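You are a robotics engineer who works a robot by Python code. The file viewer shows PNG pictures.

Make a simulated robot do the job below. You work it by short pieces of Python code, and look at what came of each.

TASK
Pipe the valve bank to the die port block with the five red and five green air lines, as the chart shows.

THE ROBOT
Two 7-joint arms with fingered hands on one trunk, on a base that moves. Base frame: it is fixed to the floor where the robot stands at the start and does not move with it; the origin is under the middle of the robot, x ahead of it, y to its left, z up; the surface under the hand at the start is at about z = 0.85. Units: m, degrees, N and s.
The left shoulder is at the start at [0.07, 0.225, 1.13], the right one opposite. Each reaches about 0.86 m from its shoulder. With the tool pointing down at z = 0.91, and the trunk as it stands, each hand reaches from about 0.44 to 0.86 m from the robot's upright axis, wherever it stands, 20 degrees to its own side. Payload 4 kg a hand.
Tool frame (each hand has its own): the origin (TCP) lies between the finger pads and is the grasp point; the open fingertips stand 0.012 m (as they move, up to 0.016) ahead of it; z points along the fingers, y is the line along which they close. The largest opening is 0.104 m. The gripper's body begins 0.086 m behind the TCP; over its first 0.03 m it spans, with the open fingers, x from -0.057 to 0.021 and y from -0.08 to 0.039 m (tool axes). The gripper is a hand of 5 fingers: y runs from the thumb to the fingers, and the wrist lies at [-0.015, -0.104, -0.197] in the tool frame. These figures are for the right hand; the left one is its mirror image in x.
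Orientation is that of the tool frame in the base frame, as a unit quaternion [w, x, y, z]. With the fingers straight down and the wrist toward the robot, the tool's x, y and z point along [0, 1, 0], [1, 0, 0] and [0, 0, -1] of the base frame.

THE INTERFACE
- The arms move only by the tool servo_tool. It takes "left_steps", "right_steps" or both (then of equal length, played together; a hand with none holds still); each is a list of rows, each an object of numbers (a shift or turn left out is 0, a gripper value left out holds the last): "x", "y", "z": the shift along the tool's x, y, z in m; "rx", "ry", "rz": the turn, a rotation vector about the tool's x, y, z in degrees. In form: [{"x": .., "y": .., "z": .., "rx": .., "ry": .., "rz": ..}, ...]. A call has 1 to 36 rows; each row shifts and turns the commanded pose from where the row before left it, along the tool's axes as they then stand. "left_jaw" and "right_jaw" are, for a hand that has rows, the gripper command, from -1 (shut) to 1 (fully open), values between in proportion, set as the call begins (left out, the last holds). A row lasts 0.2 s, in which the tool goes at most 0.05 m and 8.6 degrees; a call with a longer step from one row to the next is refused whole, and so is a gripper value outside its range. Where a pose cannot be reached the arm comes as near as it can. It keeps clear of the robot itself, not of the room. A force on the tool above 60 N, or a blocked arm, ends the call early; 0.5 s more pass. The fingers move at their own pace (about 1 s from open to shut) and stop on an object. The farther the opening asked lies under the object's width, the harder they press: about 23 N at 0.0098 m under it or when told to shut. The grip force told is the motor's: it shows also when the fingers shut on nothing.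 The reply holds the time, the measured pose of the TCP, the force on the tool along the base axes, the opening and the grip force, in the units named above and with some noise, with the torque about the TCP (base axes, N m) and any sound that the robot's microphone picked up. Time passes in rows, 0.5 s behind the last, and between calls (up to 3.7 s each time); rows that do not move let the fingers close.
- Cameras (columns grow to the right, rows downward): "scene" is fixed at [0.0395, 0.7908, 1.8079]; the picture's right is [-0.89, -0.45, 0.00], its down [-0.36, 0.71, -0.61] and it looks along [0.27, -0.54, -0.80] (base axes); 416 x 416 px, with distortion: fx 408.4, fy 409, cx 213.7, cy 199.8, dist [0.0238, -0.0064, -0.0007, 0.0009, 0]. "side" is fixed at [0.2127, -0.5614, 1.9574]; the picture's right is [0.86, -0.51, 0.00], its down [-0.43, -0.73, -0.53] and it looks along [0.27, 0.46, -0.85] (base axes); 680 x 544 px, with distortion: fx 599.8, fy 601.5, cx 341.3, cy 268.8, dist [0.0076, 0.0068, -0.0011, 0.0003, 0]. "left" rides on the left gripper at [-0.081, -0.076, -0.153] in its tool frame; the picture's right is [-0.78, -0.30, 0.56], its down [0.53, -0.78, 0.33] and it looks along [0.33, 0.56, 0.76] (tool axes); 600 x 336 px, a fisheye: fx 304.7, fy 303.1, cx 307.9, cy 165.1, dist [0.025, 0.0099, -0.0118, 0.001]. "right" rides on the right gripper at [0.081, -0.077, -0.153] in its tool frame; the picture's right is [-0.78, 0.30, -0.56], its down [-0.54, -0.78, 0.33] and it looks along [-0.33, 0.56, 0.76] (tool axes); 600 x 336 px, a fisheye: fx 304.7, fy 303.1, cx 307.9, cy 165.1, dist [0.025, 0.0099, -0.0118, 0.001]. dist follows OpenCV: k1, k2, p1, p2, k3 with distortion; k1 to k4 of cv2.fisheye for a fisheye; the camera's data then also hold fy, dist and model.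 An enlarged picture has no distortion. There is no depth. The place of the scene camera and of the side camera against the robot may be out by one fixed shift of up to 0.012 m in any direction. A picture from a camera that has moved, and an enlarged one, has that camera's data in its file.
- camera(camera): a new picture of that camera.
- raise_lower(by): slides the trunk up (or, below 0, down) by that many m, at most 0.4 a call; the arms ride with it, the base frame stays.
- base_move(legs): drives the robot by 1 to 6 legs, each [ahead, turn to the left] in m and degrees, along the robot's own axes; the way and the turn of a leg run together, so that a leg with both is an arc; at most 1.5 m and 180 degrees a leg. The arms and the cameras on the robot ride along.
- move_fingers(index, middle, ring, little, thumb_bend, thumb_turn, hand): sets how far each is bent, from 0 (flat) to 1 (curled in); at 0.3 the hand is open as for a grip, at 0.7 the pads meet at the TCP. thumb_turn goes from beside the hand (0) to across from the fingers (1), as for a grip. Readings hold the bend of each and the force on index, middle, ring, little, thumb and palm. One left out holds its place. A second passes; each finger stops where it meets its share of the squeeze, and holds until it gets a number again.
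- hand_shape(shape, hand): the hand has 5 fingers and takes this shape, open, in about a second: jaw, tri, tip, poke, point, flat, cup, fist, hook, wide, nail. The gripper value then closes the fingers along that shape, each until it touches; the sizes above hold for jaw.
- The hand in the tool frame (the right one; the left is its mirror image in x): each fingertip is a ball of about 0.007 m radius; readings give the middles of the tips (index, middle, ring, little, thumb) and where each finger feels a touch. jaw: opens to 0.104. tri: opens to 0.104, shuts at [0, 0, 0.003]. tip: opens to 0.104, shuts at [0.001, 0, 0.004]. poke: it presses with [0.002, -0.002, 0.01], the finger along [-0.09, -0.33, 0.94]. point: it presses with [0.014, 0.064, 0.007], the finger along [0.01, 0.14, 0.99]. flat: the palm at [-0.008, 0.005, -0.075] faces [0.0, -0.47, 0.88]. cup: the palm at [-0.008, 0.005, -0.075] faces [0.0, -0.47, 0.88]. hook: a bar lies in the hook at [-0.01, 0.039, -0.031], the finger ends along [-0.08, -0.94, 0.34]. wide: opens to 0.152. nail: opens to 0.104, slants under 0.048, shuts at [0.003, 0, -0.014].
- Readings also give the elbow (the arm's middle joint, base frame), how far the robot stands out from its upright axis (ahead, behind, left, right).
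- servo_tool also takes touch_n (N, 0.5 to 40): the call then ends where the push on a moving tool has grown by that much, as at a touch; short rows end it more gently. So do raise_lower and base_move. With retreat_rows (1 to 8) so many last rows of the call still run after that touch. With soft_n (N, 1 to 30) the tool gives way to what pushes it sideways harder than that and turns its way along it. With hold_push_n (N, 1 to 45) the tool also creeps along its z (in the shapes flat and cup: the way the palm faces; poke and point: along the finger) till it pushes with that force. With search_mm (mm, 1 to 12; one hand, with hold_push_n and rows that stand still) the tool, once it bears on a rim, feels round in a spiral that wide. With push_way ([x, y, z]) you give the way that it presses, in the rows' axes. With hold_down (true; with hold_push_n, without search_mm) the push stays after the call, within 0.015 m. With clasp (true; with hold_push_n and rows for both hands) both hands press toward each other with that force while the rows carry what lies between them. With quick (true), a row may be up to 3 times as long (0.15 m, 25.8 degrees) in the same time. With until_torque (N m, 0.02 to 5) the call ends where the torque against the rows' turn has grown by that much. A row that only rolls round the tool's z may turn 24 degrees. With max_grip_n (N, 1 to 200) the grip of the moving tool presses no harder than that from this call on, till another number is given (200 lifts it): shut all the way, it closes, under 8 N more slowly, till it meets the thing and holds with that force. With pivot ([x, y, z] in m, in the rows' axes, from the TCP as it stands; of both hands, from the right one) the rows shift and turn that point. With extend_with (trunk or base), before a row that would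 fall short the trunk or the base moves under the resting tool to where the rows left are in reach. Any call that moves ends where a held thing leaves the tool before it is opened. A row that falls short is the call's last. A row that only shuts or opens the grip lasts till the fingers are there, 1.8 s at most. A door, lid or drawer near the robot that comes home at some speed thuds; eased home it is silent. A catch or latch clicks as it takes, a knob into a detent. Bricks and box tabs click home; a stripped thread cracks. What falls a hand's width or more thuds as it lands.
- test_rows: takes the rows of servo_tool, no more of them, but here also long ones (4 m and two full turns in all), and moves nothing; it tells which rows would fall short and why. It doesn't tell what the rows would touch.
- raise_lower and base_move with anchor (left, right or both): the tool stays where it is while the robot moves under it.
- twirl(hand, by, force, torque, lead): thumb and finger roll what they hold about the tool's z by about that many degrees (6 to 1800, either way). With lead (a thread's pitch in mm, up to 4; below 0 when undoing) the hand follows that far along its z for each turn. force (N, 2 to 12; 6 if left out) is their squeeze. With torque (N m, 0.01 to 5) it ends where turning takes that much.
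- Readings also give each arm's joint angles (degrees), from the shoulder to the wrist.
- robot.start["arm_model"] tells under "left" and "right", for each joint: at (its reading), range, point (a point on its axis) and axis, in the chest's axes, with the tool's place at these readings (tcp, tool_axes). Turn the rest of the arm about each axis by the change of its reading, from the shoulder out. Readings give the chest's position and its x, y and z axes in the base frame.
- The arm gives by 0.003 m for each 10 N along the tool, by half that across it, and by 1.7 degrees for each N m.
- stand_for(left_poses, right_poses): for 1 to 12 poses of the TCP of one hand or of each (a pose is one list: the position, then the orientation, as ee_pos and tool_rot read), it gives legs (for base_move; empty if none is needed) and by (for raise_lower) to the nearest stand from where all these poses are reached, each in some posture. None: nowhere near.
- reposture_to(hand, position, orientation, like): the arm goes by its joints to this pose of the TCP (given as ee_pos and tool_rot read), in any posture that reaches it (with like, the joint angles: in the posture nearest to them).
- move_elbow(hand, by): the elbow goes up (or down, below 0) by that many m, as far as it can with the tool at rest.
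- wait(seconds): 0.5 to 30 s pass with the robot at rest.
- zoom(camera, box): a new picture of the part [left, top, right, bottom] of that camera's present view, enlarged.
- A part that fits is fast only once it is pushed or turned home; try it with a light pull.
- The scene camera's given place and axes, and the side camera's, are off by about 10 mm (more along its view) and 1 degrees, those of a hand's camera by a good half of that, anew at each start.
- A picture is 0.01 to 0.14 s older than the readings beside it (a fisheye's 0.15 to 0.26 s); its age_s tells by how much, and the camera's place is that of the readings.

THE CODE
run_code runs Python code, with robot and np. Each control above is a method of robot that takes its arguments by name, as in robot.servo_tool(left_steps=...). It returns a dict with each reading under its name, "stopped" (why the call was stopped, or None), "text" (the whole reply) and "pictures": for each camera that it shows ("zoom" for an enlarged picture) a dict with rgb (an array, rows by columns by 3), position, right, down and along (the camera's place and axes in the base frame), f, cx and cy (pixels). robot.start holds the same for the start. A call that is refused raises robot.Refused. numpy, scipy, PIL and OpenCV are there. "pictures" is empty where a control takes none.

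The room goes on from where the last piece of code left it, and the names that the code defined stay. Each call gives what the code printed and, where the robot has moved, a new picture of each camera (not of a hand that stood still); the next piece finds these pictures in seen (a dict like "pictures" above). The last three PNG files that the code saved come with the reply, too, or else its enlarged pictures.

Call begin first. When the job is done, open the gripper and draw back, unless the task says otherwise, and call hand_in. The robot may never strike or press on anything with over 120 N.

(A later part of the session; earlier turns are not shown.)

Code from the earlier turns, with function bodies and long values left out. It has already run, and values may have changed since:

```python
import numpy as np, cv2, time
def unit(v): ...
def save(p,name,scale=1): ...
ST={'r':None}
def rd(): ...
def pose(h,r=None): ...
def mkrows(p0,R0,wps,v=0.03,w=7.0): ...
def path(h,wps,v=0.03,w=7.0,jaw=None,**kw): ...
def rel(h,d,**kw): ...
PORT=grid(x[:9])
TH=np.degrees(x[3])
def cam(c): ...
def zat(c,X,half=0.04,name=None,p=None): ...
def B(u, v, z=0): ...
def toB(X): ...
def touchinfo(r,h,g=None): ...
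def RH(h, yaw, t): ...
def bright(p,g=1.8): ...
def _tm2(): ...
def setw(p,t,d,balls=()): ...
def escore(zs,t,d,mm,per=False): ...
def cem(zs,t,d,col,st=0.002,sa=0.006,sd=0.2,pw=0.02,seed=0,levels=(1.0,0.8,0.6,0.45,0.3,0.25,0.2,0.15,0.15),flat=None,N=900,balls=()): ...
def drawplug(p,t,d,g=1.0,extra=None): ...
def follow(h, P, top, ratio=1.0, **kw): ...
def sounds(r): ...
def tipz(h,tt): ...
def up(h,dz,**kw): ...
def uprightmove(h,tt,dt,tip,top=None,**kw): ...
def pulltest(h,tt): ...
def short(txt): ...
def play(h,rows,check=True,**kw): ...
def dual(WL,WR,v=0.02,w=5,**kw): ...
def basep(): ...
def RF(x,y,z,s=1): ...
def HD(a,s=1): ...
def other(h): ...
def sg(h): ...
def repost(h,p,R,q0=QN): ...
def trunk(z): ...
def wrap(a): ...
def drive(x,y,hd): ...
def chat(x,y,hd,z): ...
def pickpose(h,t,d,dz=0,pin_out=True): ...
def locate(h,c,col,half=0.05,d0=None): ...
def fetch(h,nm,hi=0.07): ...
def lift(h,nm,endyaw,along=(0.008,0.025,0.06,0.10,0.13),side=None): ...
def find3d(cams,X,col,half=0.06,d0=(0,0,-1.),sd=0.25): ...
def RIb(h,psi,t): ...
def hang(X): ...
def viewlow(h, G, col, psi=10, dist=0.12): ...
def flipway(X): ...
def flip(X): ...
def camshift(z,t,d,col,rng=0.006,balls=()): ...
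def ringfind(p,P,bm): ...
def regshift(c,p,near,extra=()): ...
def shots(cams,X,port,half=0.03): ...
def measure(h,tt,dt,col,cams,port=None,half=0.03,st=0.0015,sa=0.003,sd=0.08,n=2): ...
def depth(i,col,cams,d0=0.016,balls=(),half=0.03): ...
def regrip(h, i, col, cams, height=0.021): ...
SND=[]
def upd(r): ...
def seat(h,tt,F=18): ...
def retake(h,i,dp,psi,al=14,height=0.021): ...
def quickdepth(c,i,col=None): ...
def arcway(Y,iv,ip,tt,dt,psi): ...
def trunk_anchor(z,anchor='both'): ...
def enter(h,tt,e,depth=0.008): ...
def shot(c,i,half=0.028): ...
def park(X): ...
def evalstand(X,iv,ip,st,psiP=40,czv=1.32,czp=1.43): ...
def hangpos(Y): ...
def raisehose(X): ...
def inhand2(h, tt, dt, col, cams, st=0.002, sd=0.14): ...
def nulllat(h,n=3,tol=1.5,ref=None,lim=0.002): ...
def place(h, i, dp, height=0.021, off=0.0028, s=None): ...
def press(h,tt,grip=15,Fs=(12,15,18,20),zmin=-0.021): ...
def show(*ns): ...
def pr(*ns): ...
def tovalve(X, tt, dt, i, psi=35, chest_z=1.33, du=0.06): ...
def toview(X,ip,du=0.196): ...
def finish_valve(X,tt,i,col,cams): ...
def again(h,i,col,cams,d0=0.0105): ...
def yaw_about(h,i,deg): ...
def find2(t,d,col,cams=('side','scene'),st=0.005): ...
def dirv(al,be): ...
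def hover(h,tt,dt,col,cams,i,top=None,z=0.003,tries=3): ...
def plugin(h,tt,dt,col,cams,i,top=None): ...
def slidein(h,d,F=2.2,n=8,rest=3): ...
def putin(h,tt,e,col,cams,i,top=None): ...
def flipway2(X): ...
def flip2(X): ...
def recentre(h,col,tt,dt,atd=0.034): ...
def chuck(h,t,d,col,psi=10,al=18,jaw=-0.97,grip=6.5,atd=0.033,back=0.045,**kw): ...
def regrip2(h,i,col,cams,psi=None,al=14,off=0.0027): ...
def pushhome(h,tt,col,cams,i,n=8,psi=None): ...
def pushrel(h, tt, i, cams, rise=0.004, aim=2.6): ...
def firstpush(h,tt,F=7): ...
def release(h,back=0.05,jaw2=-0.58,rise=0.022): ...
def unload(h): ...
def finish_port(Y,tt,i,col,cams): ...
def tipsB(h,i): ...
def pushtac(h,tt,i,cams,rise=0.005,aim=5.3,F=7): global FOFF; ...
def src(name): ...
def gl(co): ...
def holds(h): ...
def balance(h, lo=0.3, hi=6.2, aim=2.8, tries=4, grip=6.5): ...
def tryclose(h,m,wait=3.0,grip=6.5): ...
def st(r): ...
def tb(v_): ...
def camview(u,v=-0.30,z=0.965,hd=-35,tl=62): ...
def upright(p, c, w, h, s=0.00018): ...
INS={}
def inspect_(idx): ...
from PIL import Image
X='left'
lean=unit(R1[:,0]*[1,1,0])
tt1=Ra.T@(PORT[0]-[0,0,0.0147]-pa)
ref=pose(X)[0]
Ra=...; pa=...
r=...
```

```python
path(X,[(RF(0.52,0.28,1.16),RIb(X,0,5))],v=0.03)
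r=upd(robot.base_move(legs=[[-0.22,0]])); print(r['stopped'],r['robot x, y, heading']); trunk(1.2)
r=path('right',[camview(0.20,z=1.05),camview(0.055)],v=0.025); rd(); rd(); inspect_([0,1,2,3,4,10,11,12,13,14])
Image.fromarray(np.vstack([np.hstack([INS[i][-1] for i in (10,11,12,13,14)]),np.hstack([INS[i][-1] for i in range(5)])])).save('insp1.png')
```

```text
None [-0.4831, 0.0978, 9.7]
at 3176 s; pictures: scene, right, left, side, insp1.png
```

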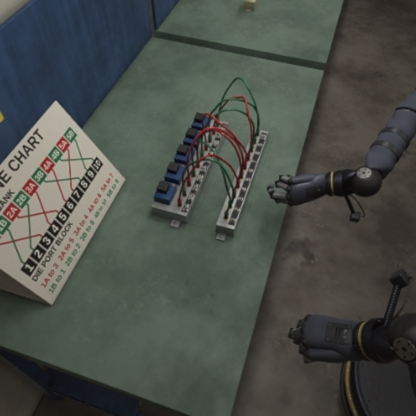

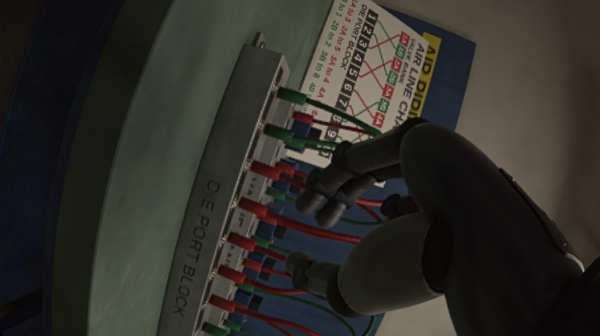

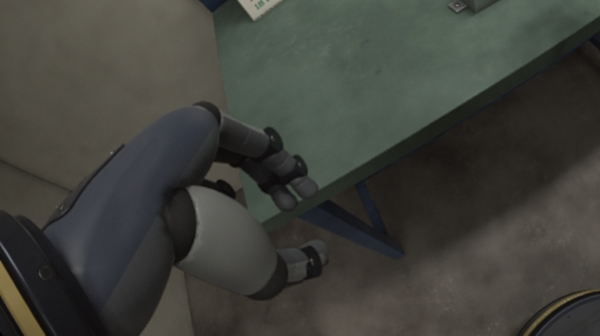

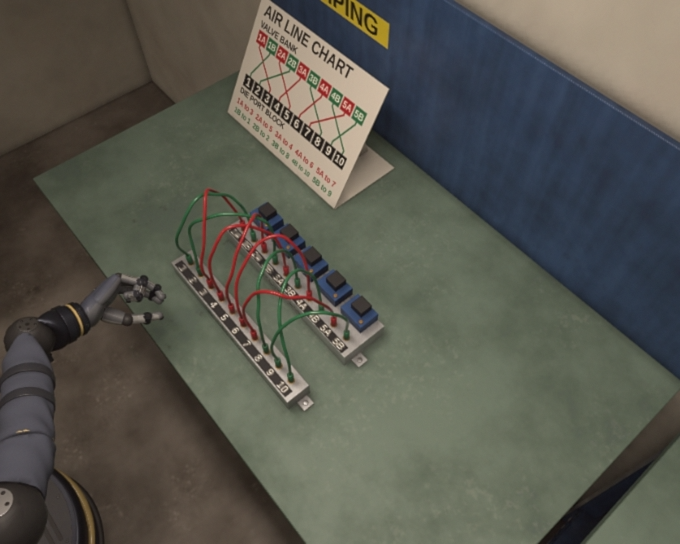

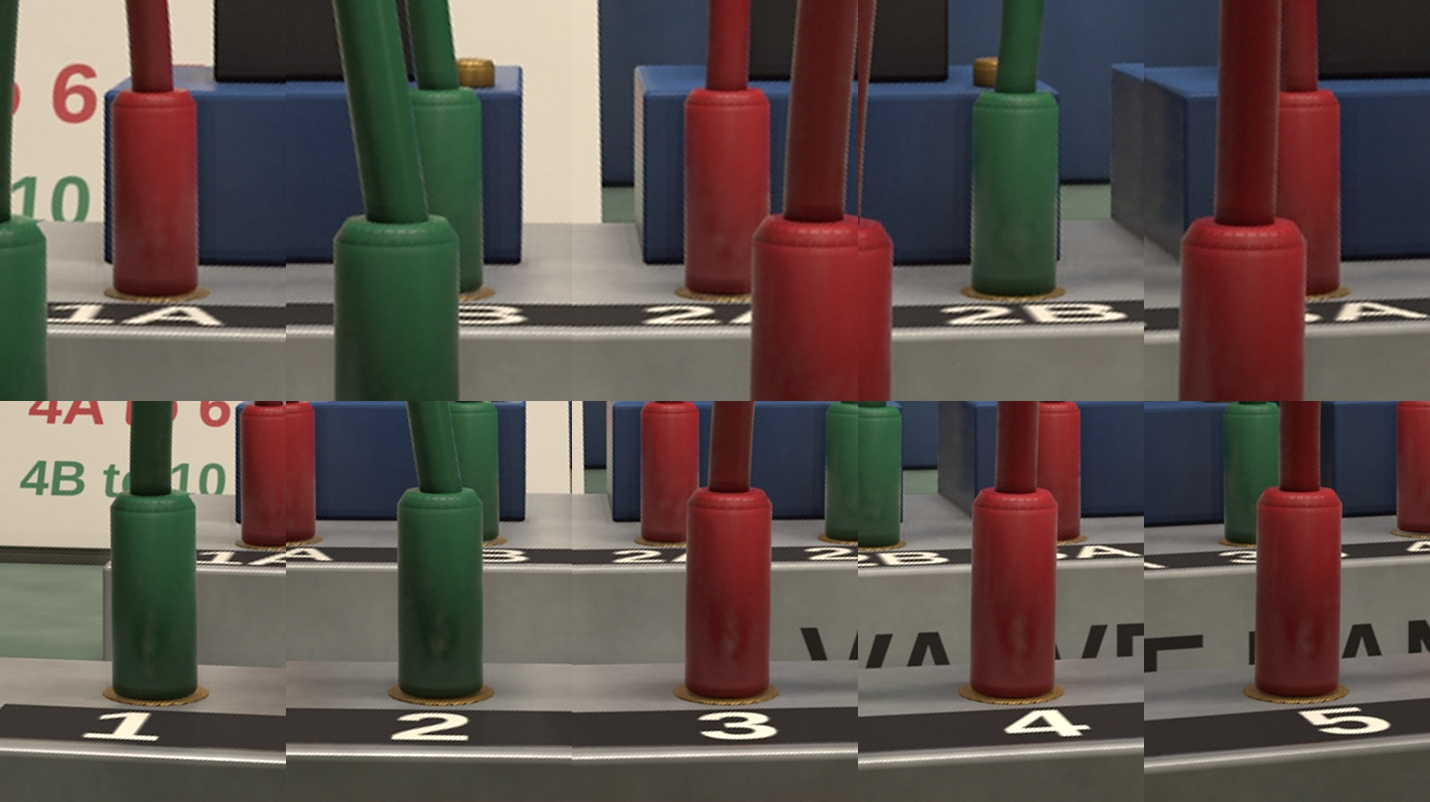

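```python
r=path('right',[camview(0.17,v=-0.33,z=1.10,tl=50)],v=0.025); rd(); rd()
pc=cam('right'); c_=B(0.17,0.06,0.97); z_=zat('right',c_,0.25,p=pc)
Image.fromarray(bright(upright(z_,c_,0.5,0.33,0.0004),1.5)).save('over1.png')
z2_=robot.zoom(camera='side',box=[160,175,400,420])['pictures']['zoom']; save(z2_['rgb'],'over2.png',1.5)
z3_=robot.zoom(camera='scene',box=[130,70,300,240])['pictures']['zoom']; save(z3_['rgb'],'over3.png',2)
```

```text
at 3178 s; pictures: scene, right, side, over1.png, over2.png, over3.png
```

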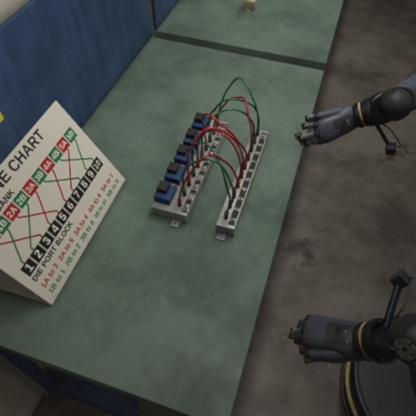

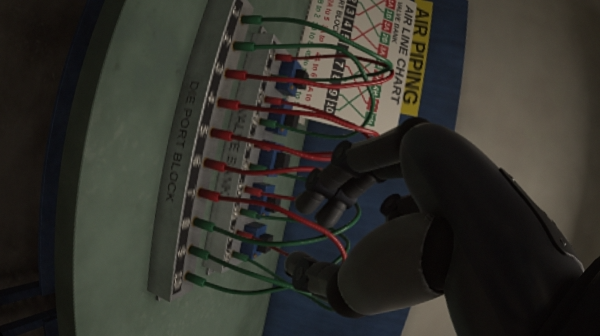

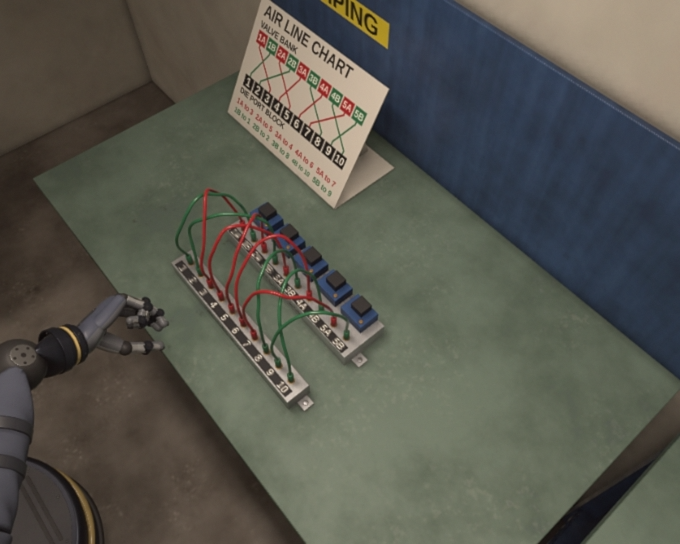

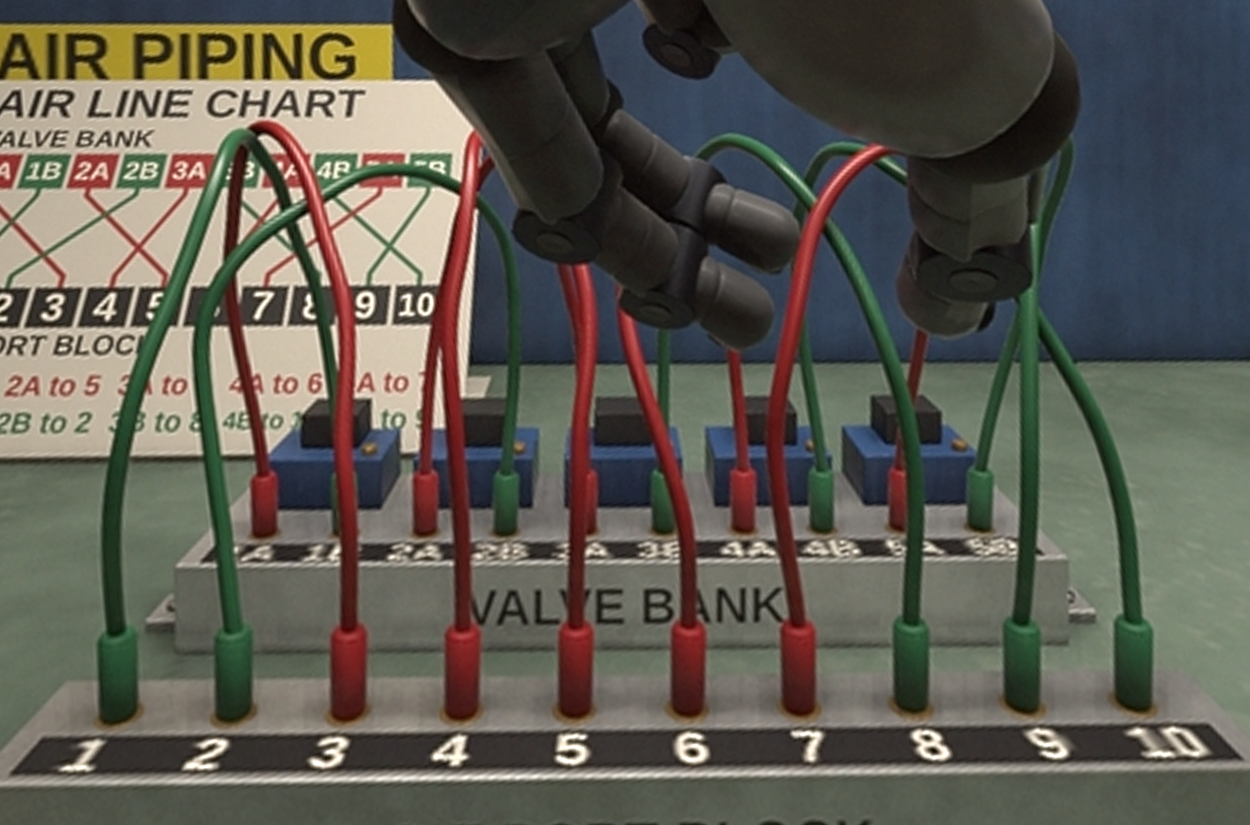

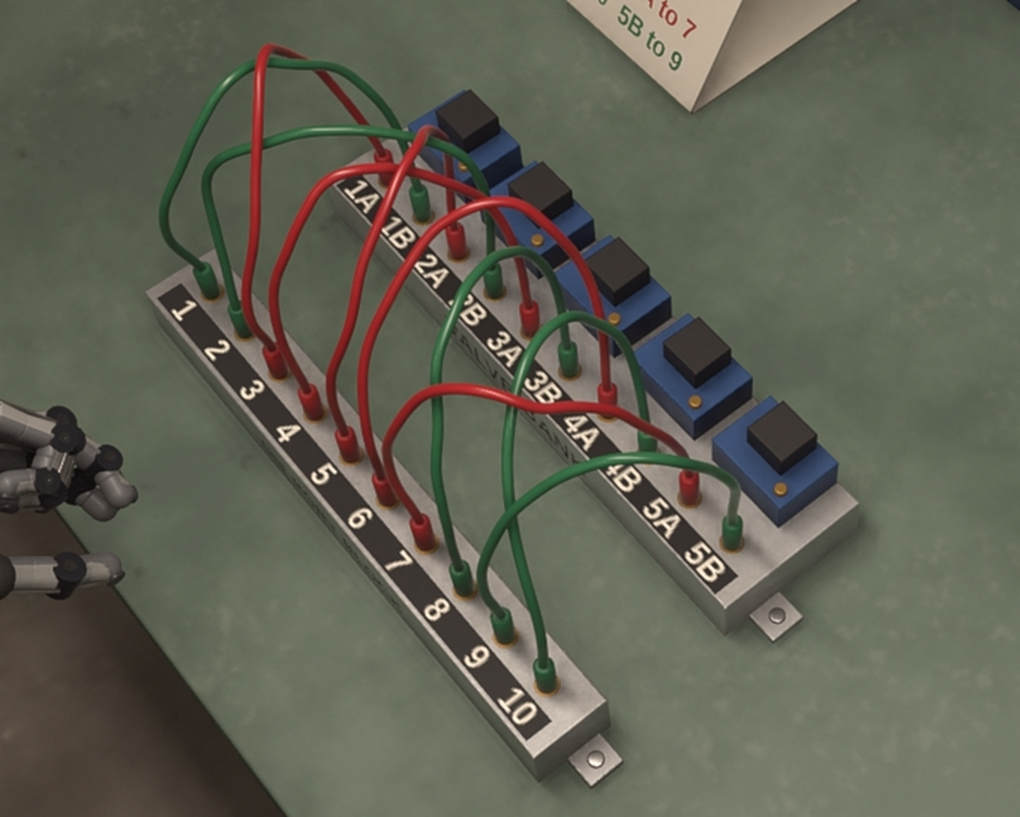

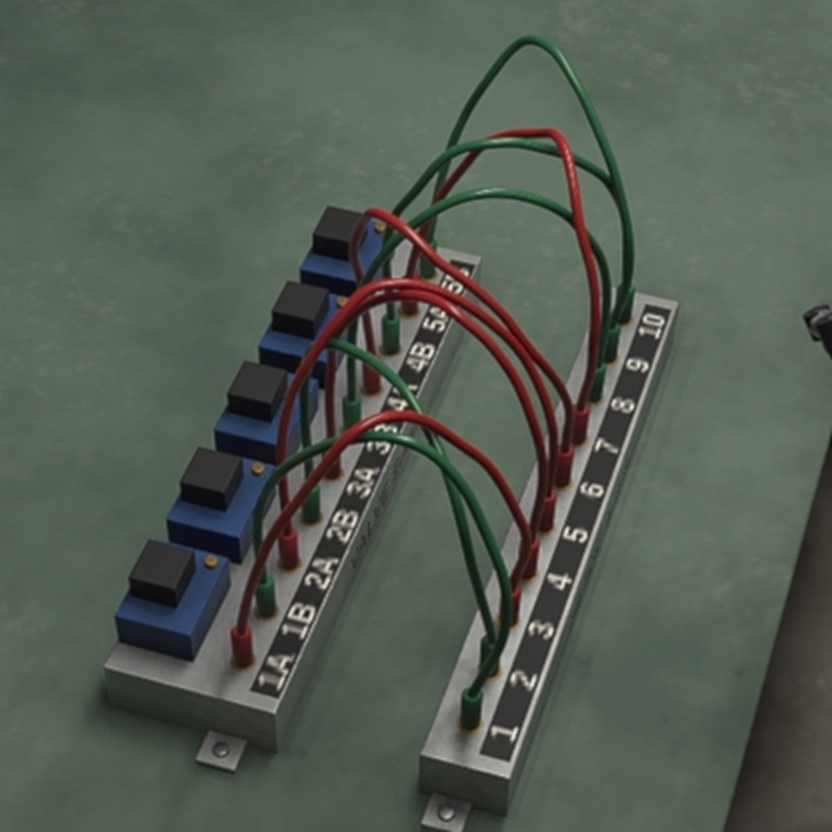

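```python
path('right',[(B(0.25,-0.25,1.15),RH('right',TH-35,55))],v=0.025)
r=upd(robot.base_move(legs=[[-0.1,0]])); print(r['stopped'],r['robot x, y, heading'])
r=upd(robot.servo_tool(left_steps=[{}]*6,right_steps=[{}]*6,left_jaw=1,right_jaw=1)); r=upd(robot.wait(seconds=3))
for h_ in ('left','right'): print(h_,toB(pose(h_)[0]),r[h_+'_grip_width'],r[h_+'_mean force'])
print(SND[-3:])
save(robot.zoom(camera='side',box=[160,175,400,420])['pictures']['zoom']['rgb'],'over2.png',1.2)
```

```text
None [-0.5825, 0.0779, 9.7]
left [-0.316  -0.3674  1.0318] 0.0967 [-0.02, 0.1, -0.12]
right [ 0.2488 -0.3496  1.1497] 0.0972 [0.06, -0.13, -0.07]
[(2631.5, 'heard: thud, thud'), (2964.4, 'heard: snap'), (3070.0, 'heard: snap')]
at 3192 s; pictures: scene, right, left, side, over2.png
```

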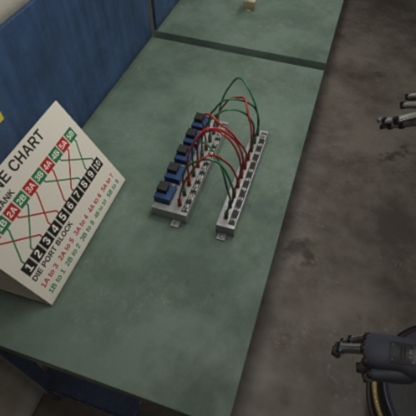

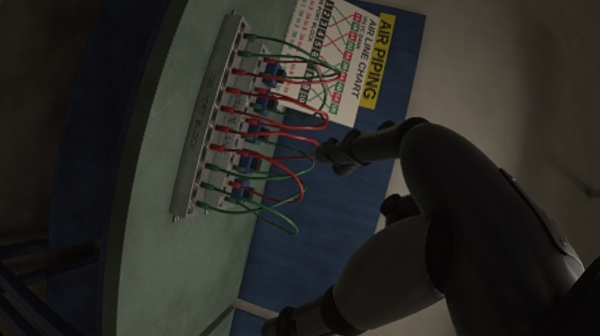

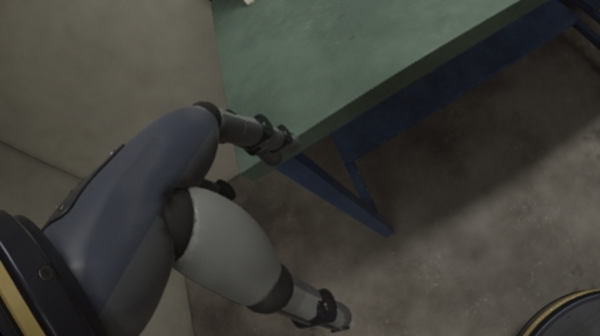

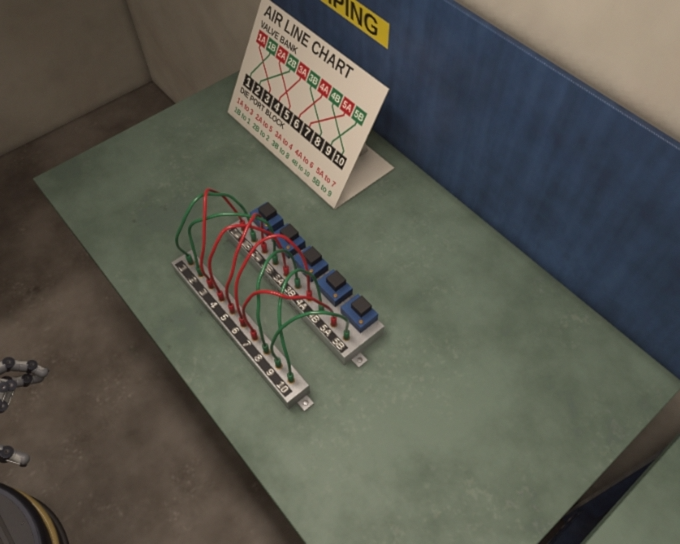

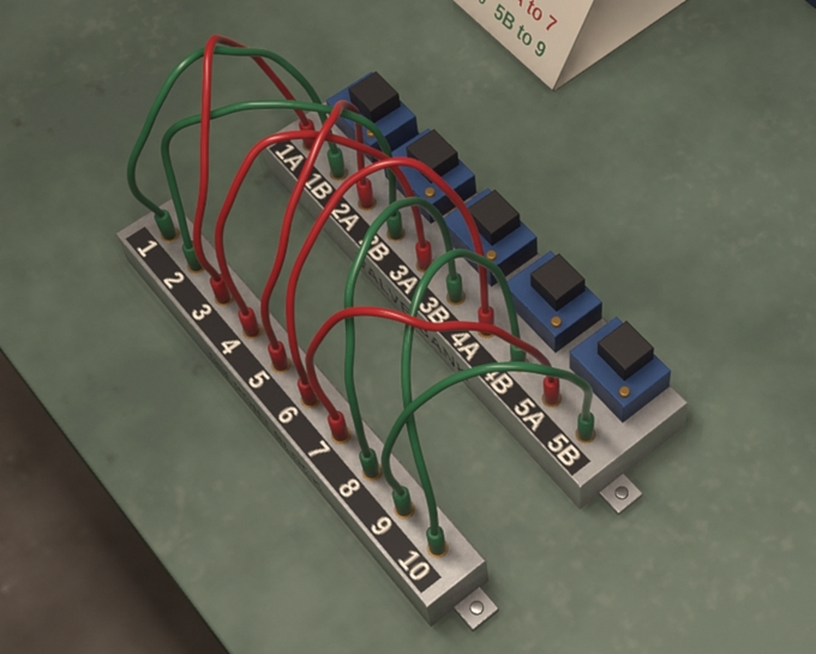

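Request:
hand_in()

```text
Handed in.
```

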